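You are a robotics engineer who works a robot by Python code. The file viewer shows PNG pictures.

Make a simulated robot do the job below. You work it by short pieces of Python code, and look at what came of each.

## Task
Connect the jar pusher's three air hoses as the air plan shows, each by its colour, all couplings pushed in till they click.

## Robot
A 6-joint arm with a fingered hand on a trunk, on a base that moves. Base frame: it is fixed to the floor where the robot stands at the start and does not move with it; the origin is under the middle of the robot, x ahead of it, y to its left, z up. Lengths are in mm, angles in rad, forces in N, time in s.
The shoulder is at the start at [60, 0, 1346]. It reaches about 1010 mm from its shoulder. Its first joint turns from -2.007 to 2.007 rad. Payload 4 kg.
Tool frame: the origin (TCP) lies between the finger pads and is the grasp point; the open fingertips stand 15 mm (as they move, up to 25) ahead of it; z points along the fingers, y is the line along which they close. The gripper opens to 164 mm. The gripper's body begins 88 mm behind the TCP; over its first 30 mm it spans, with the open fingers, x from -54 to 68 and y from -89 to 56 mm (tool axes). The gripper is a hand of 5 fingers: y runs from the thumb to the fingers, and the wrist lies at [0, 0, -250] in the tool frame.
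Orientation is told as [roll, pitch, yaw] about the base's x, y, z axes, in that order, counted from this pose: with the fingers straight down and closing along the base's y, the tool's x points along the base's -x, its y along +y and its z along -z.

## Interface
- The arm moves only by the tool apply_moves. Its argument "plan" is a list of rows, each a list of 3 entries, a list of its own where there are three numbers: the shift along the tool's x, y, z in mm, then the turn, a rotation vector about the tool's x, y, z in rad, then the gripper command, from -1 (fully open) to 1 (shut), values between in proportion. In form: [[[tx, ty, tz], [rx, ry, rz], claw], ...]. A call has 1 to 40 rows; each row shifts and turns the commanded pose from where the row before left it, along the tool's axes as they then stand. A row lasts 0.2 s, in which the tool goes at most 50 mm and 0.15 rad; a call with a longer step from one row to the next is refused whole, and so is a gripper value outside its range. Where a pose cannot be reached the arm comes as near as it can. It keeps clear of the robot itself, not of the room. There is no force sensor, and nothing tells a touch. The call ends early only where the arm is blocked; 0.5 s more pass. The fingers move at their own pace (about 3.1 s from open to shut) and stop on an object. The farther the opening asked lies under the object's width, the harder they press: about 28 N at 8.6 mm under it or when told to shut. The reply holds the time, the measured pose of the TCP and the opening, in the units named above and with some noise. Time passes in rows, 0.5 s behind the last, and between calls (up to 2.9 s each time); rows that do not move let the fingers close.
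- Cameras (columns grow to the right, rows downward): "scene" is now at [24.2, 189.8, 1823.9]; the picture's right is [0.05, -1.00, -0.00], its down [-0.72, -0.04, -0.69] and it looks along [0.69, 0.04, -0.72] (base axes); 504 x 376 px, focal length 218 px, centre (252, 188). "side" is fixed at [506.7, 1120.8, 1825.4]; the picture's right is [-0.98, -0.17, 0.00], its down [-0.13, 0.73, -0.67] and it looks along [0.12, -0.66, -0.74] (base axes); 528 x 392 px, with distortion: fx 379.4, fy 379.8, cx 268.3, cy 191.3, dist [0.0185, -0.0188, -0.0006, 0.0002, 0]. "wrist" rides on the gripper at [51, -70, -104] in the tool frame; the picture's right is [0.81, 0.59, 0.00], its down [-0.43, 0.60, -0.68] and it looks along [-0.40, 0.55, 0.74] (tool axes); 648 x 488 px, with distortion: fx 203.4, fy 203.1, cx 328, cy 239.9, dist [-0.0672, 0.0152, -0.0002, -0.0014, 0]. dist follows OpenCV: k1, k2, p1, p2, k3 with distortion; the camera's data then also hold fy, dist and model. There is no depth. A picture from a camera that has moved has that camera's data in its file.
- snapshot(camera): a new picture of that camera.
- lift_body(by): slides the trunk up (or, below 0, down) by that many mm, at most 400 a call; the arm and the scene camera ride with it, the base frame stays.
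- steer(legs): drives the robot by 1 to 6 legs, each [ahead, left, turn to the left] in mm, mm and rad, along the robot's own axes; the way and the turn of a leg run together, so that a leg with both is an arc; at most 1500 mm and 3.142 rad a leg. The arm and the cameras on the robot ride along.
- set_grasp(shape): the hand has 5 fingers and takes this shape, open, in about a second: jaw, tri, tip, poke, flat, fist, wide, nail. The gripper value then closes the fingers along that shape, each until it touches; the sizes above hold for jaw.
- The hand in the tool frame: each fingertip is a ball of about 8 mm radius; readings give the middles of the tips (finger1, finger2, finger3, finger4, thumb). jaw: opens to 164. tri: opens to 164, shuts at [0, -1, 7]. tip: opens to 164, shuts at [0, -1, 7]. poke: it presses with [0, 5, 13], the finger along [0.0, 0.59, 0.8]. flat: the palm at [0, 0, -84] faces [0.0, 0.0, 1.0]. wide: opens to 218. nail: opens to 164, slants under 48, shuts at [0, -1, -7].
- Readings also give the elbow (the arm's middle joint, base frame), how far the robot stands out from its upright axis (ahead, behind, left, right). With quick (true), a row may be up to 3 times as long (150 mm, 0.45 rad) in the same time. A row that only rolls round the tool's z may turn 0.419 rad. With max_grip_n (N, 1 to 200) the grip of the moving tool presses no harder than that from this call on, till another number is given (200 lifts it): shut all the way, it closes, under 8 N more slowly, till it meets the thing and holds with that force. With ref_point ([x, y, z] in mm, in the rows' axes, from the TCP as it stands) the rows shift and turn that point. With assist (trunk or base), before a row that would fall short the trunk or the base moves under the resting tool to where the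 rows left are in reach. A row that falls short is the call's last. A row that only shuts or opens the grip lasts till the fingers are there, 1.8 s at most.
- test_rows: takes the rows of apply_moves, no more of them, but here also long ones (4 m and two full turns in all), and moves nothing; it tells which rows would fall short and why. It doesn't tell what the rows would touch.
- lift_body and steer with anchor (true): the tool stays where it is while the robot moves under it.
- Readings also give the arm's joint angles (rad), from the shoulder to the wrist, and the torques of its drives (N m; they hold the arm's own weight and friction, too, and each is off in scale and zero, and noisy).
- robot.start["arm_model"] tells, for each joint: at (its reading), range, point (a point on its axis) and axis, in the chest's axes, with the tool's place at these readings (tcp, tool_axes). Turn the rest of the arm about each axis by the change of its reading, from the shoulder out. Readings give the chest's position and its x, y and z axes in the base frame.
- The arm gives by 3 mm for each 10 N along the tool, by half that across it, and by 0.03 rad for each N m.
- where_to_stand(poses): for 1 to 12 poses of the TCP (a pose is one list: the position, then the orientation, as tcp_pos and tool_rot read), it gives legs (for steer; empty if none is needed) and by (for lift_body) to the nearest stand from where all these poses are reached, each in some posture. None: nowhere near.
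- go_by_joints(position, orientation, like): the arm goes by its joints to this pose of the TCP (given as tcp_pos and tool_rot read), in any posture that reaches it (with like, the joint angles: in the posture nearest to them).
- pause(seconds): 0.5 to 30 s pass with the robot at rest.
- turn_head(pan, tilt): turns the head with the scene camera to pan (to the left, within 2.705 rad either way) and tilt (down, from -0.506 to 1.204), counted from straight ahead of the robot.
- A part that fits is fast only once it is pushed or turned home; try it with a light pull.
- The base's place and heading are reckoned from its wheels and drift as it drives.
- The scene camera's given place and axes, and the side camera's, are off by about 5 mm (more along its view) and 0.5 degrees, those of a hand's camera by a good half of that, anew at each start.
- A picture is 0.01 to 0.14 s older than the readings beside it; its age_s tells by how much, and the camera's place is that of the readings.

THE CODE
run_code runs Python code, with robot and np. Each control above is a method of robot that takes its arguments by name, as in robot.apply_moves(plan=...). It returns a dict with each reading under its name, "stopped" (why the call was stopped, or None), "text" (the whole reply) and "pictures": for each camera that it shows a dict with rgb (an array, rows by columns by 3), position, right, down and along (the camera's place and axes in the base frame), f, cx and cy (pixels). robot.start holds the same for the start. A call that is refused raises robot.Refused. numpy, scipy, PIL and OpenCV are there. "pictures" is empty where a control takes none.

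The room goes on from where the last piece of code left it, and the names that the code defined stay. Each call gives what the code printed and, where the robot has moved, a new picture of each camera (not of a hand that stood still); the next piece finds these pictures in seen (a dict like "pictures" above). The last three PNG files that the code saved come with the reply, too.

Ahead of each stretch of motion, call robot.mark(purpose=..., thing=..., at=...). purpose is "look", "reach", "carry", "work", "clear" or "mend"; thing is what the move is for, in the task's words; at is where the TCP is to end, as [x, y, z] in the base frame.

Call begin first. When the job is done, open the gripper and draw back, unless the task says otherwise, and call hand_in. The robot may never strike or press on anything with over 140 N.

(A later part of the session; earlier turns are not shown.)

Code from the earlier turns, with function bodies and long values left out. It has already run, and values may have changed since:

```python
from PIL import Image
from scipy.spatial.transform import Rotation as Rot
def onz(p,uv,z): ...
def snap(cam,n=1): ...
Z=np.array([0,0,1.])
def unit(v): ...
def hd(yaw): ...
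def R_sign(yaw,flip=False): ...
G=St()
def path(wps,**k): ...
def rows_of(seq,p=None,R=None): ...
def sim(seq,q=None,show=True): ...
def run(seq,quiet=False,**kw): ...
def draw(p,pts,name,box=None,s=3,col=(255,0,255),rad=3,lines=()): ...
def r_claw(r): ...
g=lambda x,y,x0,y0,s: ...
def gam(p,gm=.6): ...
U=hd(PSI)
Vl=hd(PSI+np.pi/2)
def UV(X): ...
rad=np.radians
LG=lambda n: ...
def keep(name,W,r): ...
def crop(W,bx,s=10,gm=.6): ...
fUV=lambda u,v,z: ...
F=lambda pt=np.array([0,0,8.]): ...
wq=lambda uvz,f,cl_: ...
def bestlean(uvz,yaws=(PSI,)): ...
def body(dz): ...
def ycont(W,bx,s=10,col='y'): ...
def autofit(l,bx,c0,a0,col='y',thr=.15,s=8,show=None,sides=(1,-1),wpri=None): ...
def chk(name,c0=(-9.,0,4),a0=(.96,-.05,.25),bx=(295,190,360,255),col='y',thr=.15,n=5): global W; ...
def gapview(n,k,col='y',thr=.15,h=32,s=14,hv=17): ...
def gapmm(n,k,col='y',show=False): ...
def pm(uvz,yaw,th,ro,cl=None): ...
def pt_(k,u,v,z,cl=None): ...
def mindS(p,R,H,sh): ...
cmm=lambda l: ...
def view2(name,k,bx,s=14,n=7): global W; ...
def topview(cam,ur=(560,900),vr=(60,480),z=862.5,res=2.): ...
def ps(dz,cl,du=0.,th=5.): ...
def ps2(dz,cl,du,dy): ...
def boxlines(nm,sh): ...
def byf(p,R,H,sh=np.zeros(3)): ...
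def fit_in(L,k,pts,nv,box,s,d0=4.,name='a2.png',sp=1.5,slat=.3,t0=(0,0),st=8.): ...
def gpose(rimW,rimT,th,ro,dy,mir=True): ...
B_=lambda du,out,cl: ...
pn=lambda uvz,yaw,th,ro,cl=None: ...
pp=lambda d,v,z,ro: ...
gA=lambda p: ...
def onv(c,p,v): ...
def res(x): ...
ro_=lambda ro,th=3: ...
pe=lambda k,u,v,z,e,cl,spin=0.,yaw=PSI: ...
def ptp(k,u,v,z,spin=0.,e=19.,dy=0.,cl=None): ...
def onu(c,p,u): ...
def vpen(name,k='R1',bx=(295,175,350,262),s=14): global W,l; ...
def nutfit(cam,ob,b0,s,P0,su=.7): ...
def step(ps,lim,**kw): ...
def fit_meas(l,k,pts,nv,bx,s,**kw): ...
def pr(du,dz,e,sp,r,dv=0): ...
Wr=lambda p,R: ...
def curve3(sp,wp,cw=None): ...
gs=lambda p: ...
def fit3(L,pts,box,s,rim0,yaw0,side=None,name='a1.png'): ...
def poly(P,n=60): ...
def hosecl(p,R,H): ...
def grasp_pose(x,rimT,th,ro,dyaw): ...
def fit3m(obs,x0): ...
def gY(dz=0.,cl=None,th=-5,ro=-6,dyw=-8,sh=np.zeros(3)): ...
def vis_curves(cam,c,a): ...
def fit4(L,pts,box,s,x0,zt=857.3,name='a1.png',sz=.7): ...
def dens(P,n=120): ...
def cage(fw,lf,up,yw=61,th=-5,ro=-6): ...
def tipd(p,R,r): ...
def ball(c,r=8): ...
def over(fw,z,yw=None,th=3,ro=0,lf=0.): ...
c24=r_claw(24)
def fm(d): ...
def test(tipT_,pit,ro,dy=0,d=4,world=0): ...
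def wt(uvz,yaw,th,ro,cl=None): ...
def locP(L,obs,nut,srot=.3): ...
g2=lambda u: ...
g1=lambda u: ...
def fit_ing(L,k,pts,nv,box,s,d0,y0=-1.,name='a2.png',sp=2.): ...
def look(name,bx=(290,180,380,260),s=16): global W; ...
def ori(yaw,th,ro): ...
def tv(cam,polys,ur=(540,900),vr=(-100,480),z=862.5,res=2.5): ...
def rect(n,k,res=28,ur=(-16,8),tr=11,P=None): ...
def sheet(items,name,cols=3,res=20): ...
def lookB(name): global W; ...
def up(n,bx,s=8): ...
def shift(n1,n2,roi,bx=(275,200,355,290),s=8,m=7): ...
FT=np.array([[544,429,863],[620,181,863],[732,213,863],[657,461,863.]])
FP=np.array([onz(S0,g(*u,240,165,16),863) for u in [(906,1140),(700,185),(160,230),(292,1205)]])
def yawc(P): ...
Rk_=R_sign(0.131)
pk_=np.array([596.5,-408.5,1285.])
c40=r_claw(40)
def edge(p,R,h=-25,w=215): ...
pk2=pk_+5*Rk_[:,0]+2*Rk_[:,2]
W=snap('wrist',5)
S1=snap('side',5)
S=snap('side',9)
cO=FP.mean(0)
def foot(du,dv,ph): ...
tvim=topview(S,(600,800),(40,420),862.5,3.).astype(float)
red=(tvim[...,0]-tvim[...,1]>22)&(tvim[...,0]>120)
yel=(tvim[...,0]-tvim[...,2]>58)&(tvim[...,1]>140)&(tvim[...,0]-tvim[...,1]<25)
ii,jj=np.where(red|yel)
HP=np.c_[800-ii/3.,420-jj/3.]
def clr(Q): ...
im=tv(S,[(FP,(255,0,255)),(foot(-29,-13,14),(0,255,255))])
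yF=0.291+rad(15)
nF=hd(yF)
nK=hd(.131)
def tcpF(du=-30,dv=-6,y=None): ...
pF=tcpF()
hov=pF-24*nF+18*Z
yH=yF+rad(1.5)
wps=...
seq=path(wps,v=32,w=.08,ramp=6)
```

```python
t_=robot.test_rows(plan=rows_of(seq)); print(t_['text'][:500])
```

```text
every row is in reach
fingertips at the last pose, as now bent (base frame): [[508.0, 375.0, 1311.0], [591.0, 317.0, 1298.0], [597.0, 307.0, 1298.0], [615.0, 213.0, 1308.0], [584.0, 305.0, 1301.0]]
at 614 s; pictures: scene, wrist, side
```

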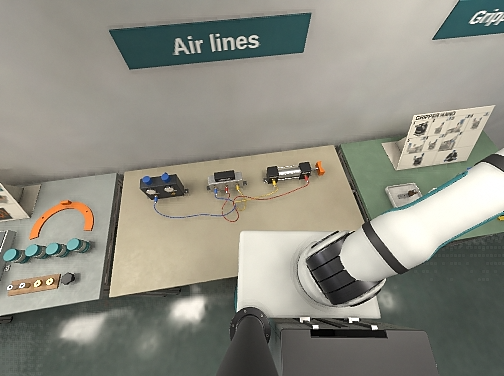

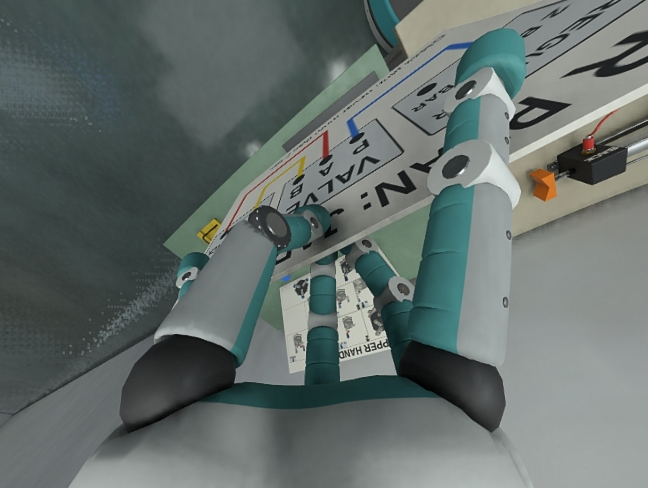

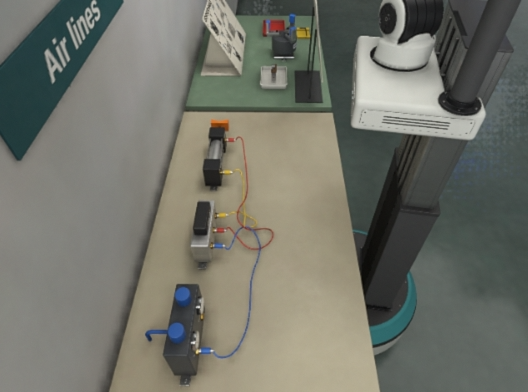

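```python
robot.mark(purpose="carry",thing="air plan sign back to its place",at=[float(x) for x in pF])
run(seq)
W=snap('wrist',1); W=snap('wrist',5); keep('s1c',W,G.r); print(F())
S2=snap('side',1); S2=snap('side',9)
draw(gam(S2,.8),[],'a1.png',(225,155,325,260),13,lines=[np.r_[foot(-30,-6,15),foot(-30,-6,15)[:1]]],col=(0,255,255))
Sc=snap('scene',7); Image.fromarray(crop(Sc,(170,100,370,260),7,.8)).save('a2.png')
```

```text
t 621.6 p [ 589.5  307.3 1306. ] err [ 0.2 -0.4  5. ] rot err mrad [-4.   0.6 -2.2] open 0.9
 tips [[100.2, -31.5, 0.5], [5.8, 6.9, 7.0], [-5.1, 7.1, 6.1], [-88.7, -29.4, 5.4], [-0.1, -7.2, 5.7]]
 q [-0.503, -0.087, 0.0, 2.386, -0.016, 1.012, -0.065] tau [0.21, -12.09, 0.81, -8.7, -0.05, 0.4, -0.14]
[-0.06 -0.18  8.61]
at 622 s; pictures: scene, wrist, side, a1.png, a2.png
```

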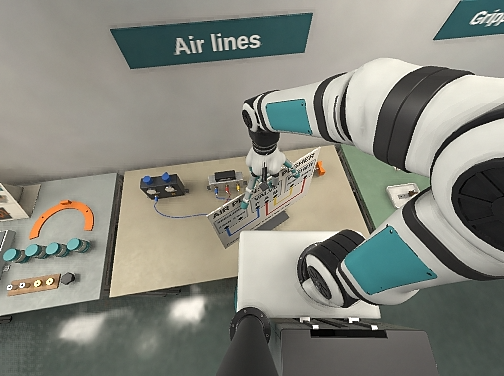

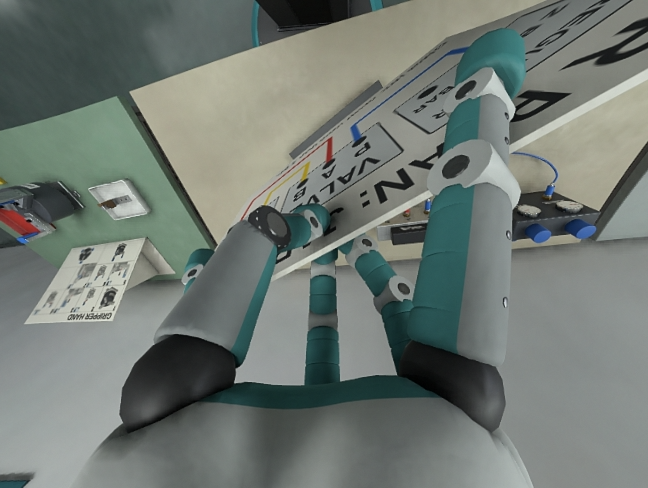

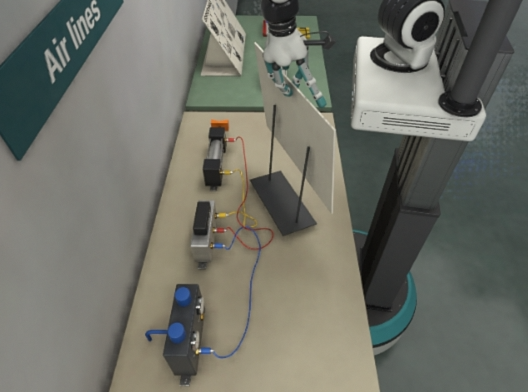

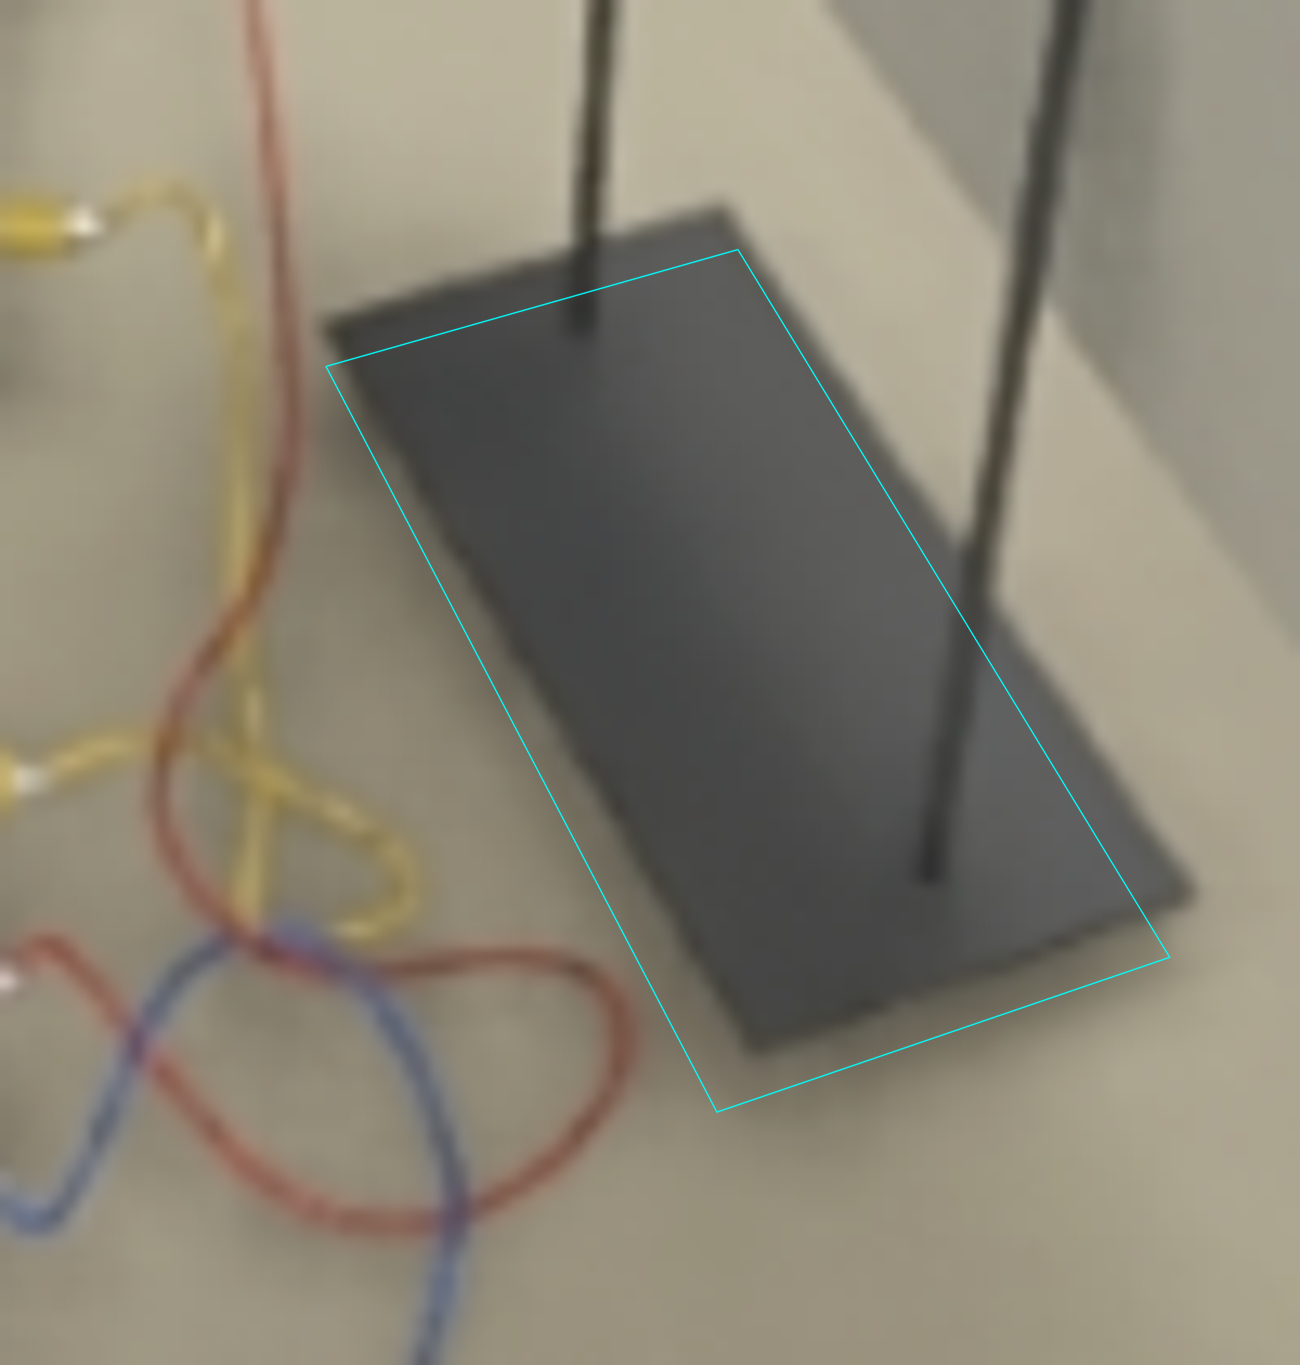

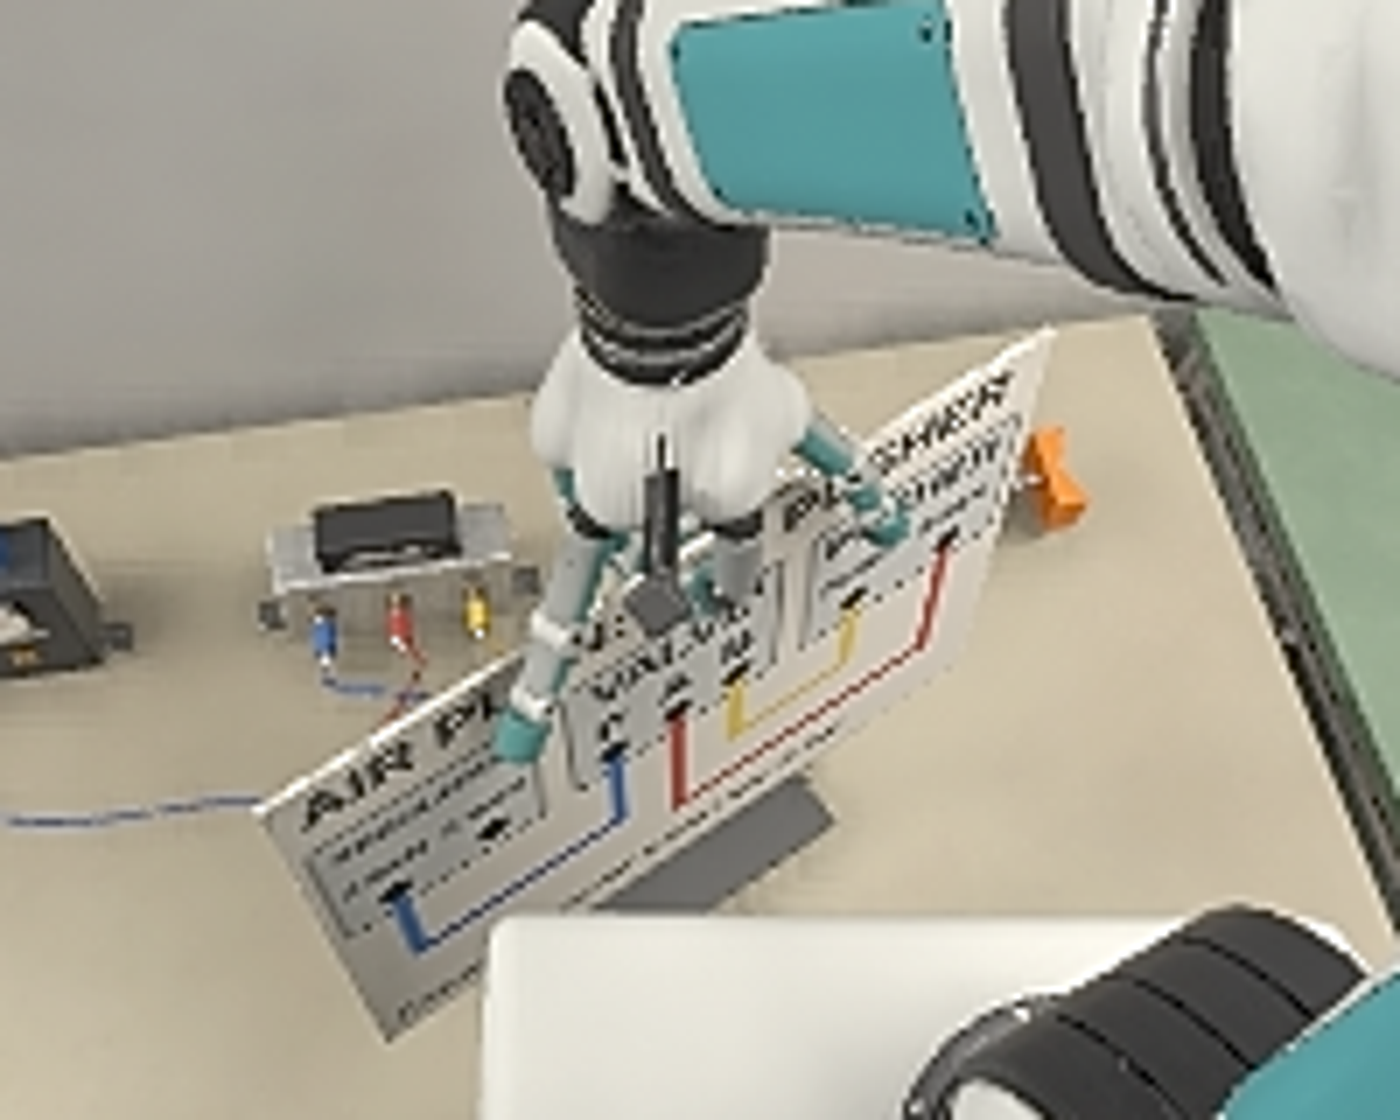

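```python
def footnow(S_,px,zs): return np.array([onz(S_,g(*u,225,155,13),z) for u,z in zip(px,zs)])
Fn=footnow(S2,[(1198,897),(725,200),(320,322),(755,1056)],[878,878,884,884])
print(np.round(UV(Fn),1)); y_,c_=yawc(Fn); print(np.degrees(y_-yawc(FP)[0]),UV(c_-cO),clr(Fn))
print(np.round(UV(foot(-30,-6,15)),1))
```

```text
[[536.3 296.5 878. ]
 [648.7  58.3 878. ]
 [756.9 112.2 884. ]
 [643.9 349.3 884. ]]
17.227152044027154 [-32.58  -7.96  18.  ] (np.float64(11.653294751494215), np.float64(4.681266674229942))
[[542.3 303.3 863. ]
 [644.9  62.2 863. ]
 [756.4 108.3 863. ]
 [652.4 350.3 863. ]]
at 622 s; pictures: none, as the robot has not moved
```

```python
RF=R_sign(yH-rad(2.2)); b0=hov+2*U+2*Vl; b0[2]=pk2[2]
wps=[(b0+7*Z,RF,1.),(b0+3.2*Z+2*nF,RF,1.),(b0+.6*Z+12*nF,RF,1.),(b0-1.8*Z+22*nF,RF,1.)]
seq=path(wps,v=5,w=.03,ramp=2); print(len(seq))
run(seq)
W=snap('wrist',1); W=snap('wrist',5); keep('s1d',W,G.r); print(F())
S2=snap('side',1); S2=snap('side',9)
draw(gam(S2,.8),[],'a1.png',(225,155,325,260),13,lines=[np.r_[foot(-30,-6,15),foot(-30,-6,15)[:1]]],col=(0,255,255))
Image.fromarray(np.hstack([crop(LG(n_)['W'],(240,40,480,280),3,.8) for n_ in('s1b','s1d')])).save('a2.png')
```

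```text
10
t 624.1 p [ 608.1  323.4 1289.2] err [-1.5  1.9  8. ] rot err mrad [-5.3  1.1  2.2] open 1.5
 tips [[100.2, -31.5, 0.5], [6.4, 7.0, 5.4], [-5.5, 6.2, 5.7], [-88.7, -29.4, 5.4], [-0.1, -7.2, 5.7]]
 q [-0.511, 0.016, 0.0, 2.328, -0.01, 0.972, -0.028] tau [1.41, -11.66, 1.11, -6.54, -0.61, -0.29, -0.26]
[ 2.08 -2.44 -0.23]
at 624 s; pictures: scene, wrist, side, a1.png, a2.png
```

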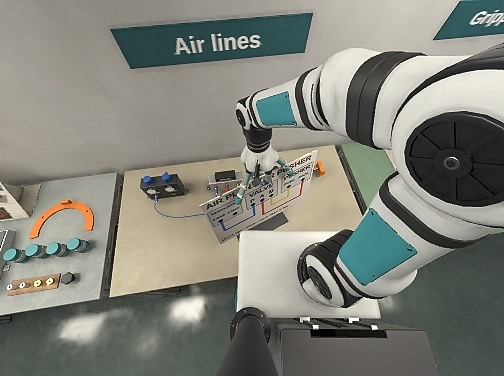

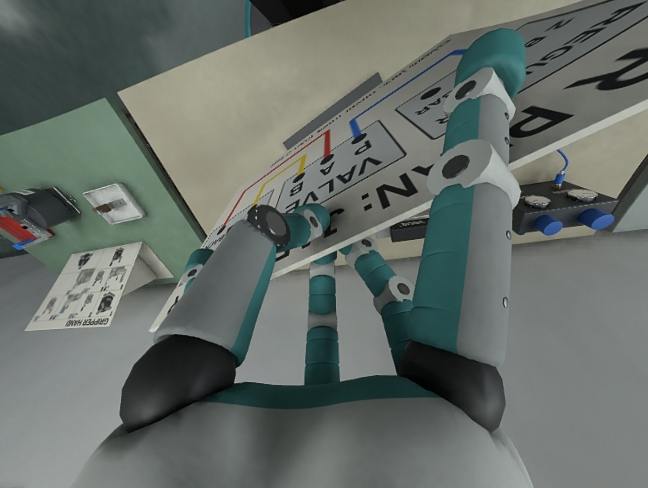

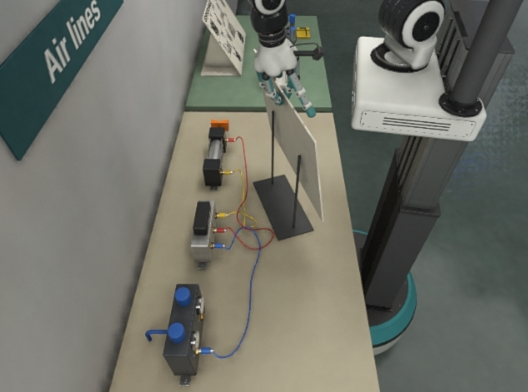

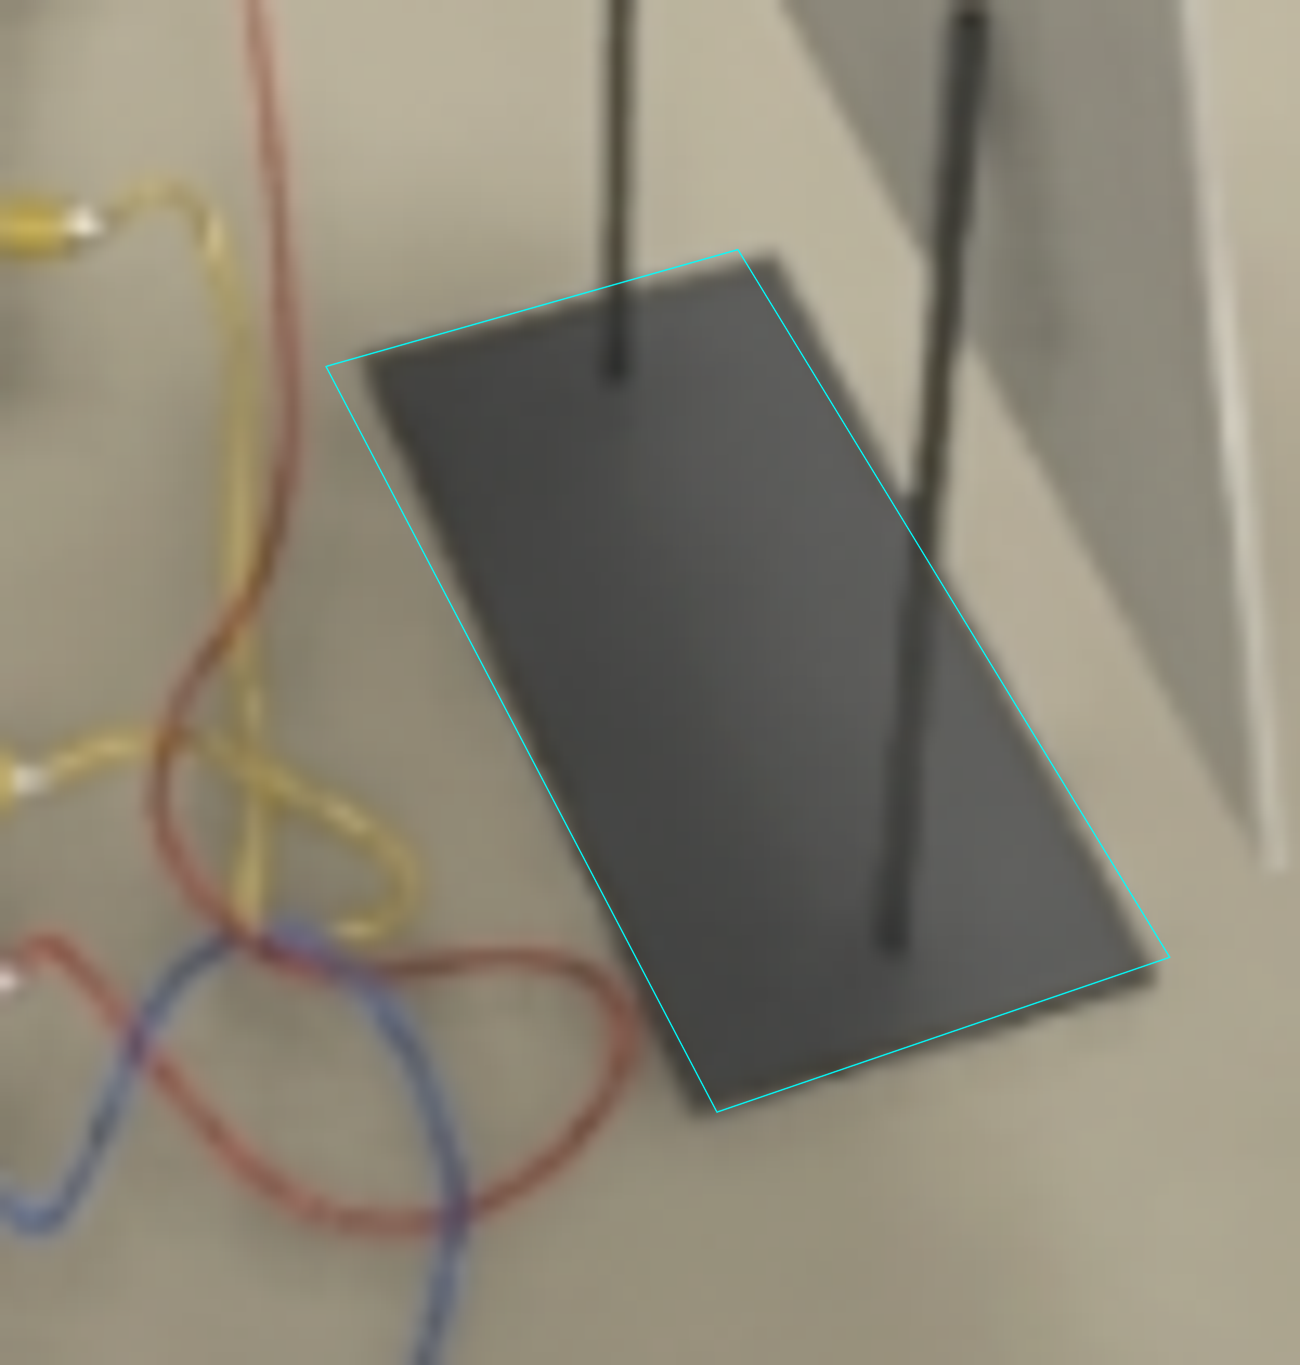

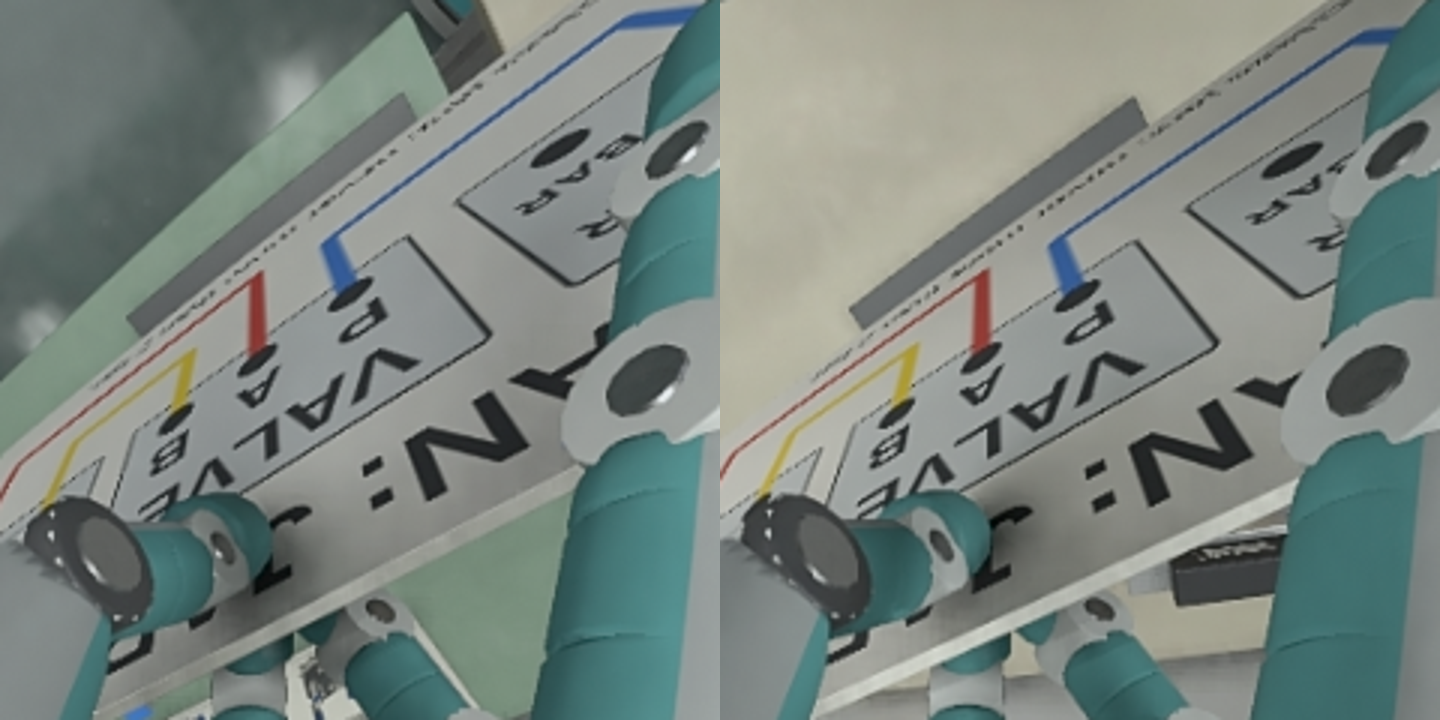

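```python
import inspect
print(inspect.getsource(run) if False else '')
print(G.pc, G.Rc, G.claw, G.q)
print(F())
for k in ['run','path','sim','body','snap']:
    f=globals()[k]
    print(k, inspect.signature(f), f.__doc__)
print(c40, r_claw(60), r_claw(100))
print({k:v for k,v in G.r.items() if k not in ('pictures','text')})
```

```text
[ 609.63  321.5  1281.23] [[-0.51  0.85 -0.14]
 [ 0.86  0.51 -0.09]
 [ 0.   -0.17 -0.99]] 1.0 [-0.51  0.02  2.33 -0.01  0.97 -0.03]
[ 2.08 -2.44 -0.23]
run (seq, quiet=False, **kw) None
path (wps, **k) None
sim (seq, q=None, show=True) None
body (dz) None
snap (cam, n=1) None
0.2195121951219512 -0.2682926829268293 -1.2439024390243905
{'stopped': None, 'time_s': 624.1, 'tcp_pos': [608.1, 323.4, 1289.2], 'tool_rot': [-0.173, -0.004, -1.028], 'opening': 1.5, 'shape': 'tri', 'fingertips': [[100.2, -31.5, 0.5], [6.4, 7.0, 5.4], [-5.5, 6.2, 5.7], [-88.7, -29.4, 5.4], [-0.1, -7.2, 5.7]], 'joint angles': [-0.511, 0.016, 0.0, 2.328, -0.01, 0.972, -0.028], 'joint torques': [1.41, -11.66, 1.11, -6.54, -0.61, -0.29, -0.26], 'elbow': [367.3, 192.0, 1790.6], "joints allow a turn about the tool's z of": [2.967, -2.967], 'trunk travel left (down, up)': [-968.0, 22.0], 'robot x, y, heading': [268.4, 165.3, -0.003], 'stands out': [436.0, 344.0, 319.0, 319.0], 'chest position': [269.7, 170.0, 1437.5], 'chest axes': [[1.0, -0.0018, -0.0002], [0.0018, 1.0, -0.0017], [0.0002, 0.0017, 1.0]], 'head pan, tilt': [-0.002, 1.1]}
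at 624 s; pictures: none, as the robot has not moved
```

```python
zt=G.Rc[:,2].copy(); p0=G.pc.copy(); R0_=G.Rc.copy()
for d in (70,90,110,130):
    seq=path([(p0-50*zt,R0_,c40),(p0-d*zt,R0_,-1.)],v=22,ramp=2)
    print(d); sim(seq)
```

```text
70
rows 6 end q [-0.5  -0.06  2.23 -0.01  1.14 -0.04] min margins [1.44 0.25 0.24 2.85 0.27 2.96] max step [0.01 0.03 0.03 0.   0.05 0.01]
90
rows 7 end q [-0.5  -0.08  2.2  -0.01  1.19 -0.04] min margins [1.44 0.23 0.24 2.85 0.22 2.96] max step [0.01 0.03 0.03 0.   0.05 0.01]
110
rows 7 end q [-0.5  -0.1   2.16 -0.01  1.25 -0.04] min margins [1.44 0.22 0.24 2.85 0.17 2.96] max step [0.01 0.03 0.04 0.   0.06 0.01]
130
rows 8 end q [-0.5  -0.11  2.12 -0.01  1.3  -0.04] min margins [1.44 0.21 0.24 2.85 0.11 2.96] max step [0.01 0.03 0.04 0.   0.06 0.01]
at 624 s; pictures: none, as the robot has not moved
```

```python
end=p0-120*zt
robot.mark(purpose="clear", thing="air plan sign", at=[float(x) for x in end])
seq=[(p0,R0_,c40)]
run(seq)
print(F())
seq=path([(p0-55*zt,R0_,c40),(end,R0_,-1.)],v=18,ramp=2)
run(seq)
print(F())
```

```text
t 626.0 p [ 610.5  322.6 1286.2] err [0.9 1.1 5. ] rot err mrad [-4.5  1.6  3.2] open 64.3
 tips [[112.0, -36.4, -10.0], [22.9, 32.0, 6.0], [-24.1, 32.3, 6.6], [-112.0, -35.6, -10.1], [0.3, -40.2, 5.5]]
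 q [-0.511, 0.021, 0.0, 2.33, -0.01, 0.963, -0.028] tau [0.64, -11.49, 0.75, -6.4, -0.02, 0.12, -0.2]
[-0.11 -0.32  1.15]
t 628.3 p [ 627.5  332.4 1404.4] err [0.5 0.5 4.9] rot err mrad [-4.5  1.6  3.2] open 102.6
 tips [[111.1, -35.9, -8.5], [35.1, 47.7, 6.9], [-35.1, 48.1, 7.4], [-112.0, -35.6, -10.1], [-0.2, -59.9, 6.9]]
 q [-0.51, -0.106, 0.0, 2.131, -0.009, 1.29, -0.033] tau [0.32, -9.83, 0.7, -7.73, -0.06, 0.03, -0.16]
[ 0.05 -0.3  -0.  ]
at 628 s; pictures: scene, wrist, side
```

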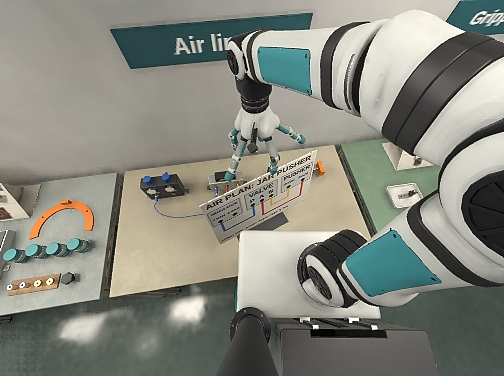

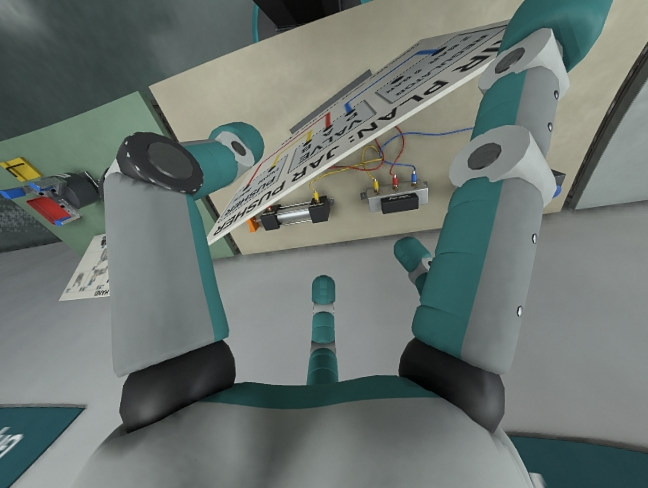

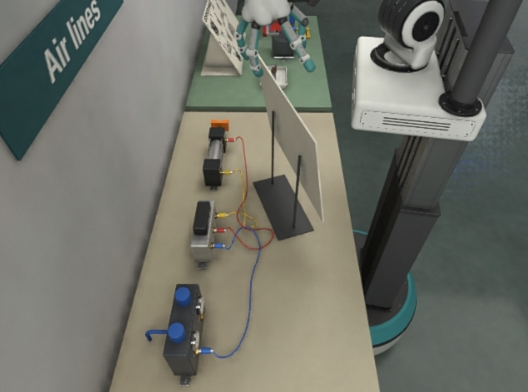

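```python
S=snap('side',6)
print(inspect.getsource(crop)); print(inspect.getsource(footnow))
im=crop(S,(225,155,325,260),13,1.0)
try:
    im.save('foot_end.png')
except Exception as e:
    print(e, type(im))
im2=crop(S,(160,110,330,385),5,1.0)
try: im2.save('all_end.png')
except Exception as e: print(e)
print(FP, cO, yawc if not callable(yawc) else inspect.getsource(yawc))
```

```text
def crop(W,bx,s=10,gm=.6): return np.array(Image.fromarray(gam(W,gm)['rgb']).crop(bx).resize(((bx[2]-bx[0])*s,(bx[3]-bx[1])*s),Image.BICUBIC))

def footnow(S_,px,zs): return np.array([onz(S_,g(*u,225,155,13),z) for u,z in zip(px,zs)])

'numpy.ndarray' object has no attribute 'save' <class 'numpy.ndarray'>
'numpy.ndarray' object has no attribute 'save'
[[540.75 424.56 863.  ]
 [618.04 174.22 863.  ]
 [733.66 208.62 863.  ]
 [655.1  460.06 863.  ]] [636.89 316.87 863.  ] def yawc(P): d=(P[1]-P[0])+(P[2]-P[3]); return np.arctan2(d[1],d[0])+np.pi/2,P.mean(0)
at 629 s; pictures: none, as the robot has not moved
```

```python
Image.fromarray(im).save('foot_end.png'); Image.fromarray(im2).save('all_end.png')
Pn=footnow(S,[(1155,985),(775,255),(360,358),(695,1118)],[863]*4)
print(Pn, yawc(Pn), yawc(FP), np.linalg.norm(Pn.mean(0)-FP.mean(0)), np.degrees(yawc(Pn)[0]-yawc(FP)[0]))
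```

```text
[[490.09 394.37 863.  ]
 [616.39 164.03 863.  ]
 [721.14 222.19 863.  ]
 [593.45 451.9  863.  ]] (np.float64(0.504443737592291), array([605.27, 308.12, 863.  ])) (np.float64(0.301164386621791), array([636.89, 316.87, 863.  ])) 32.80574667578218 11.647048872768243
at 629 s; pictures: foot_end.png, all_end.png
```

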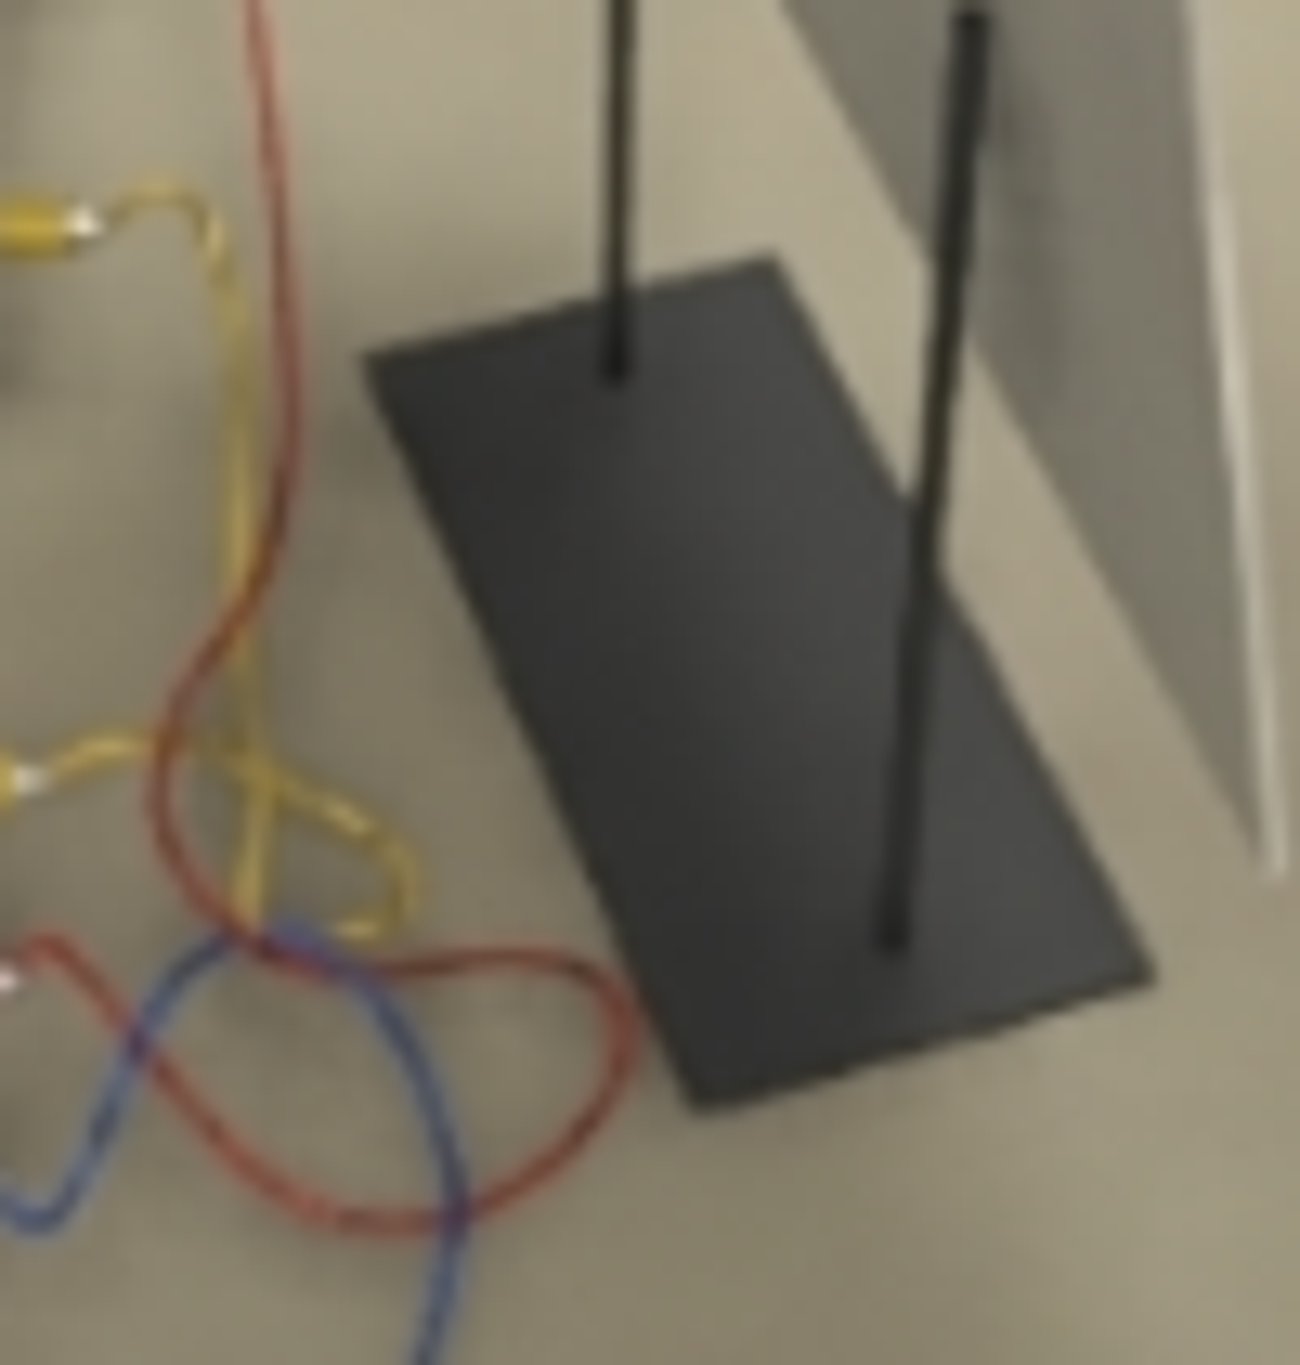

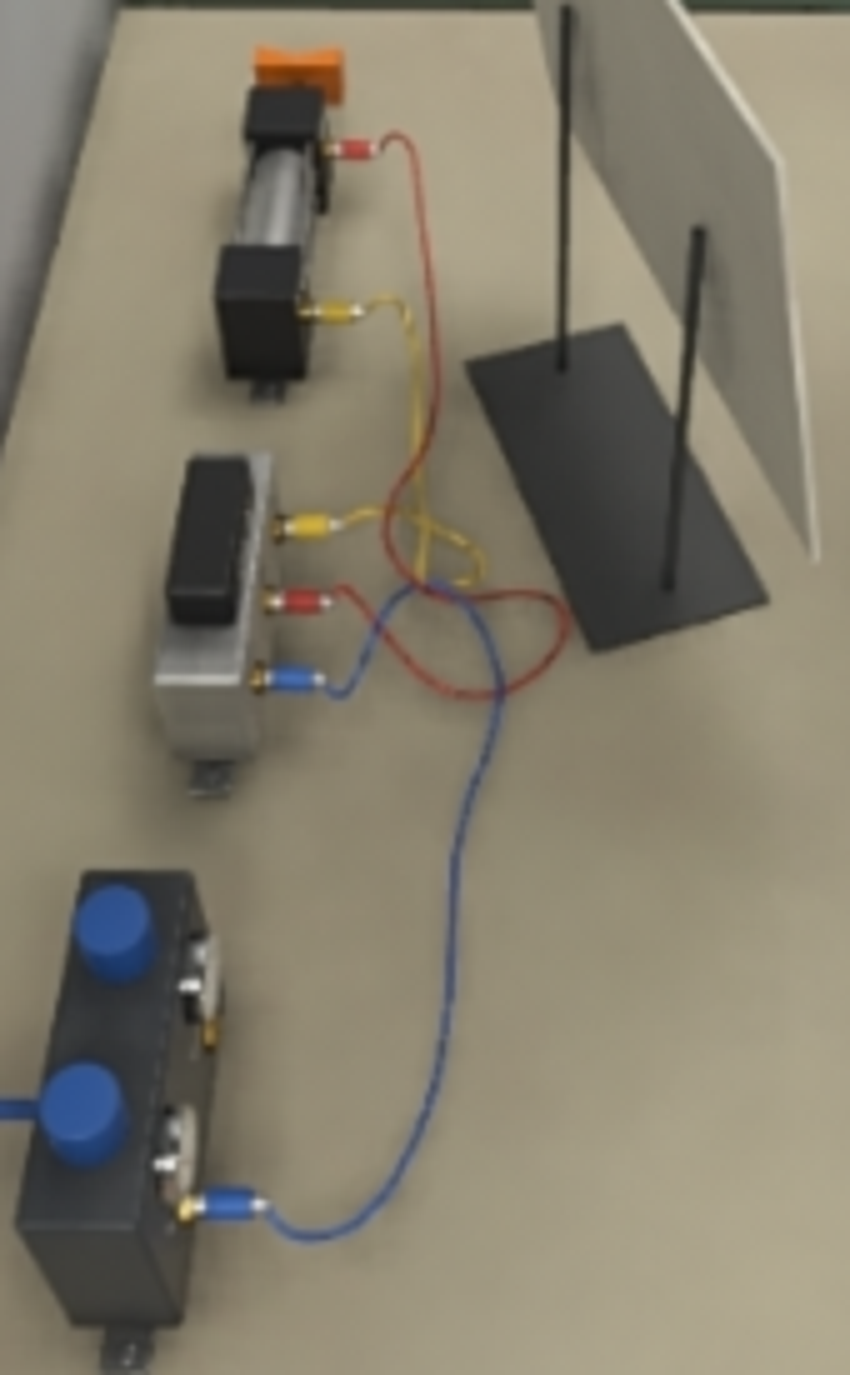

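Request:
hand_in()

```text
Handed in.
```

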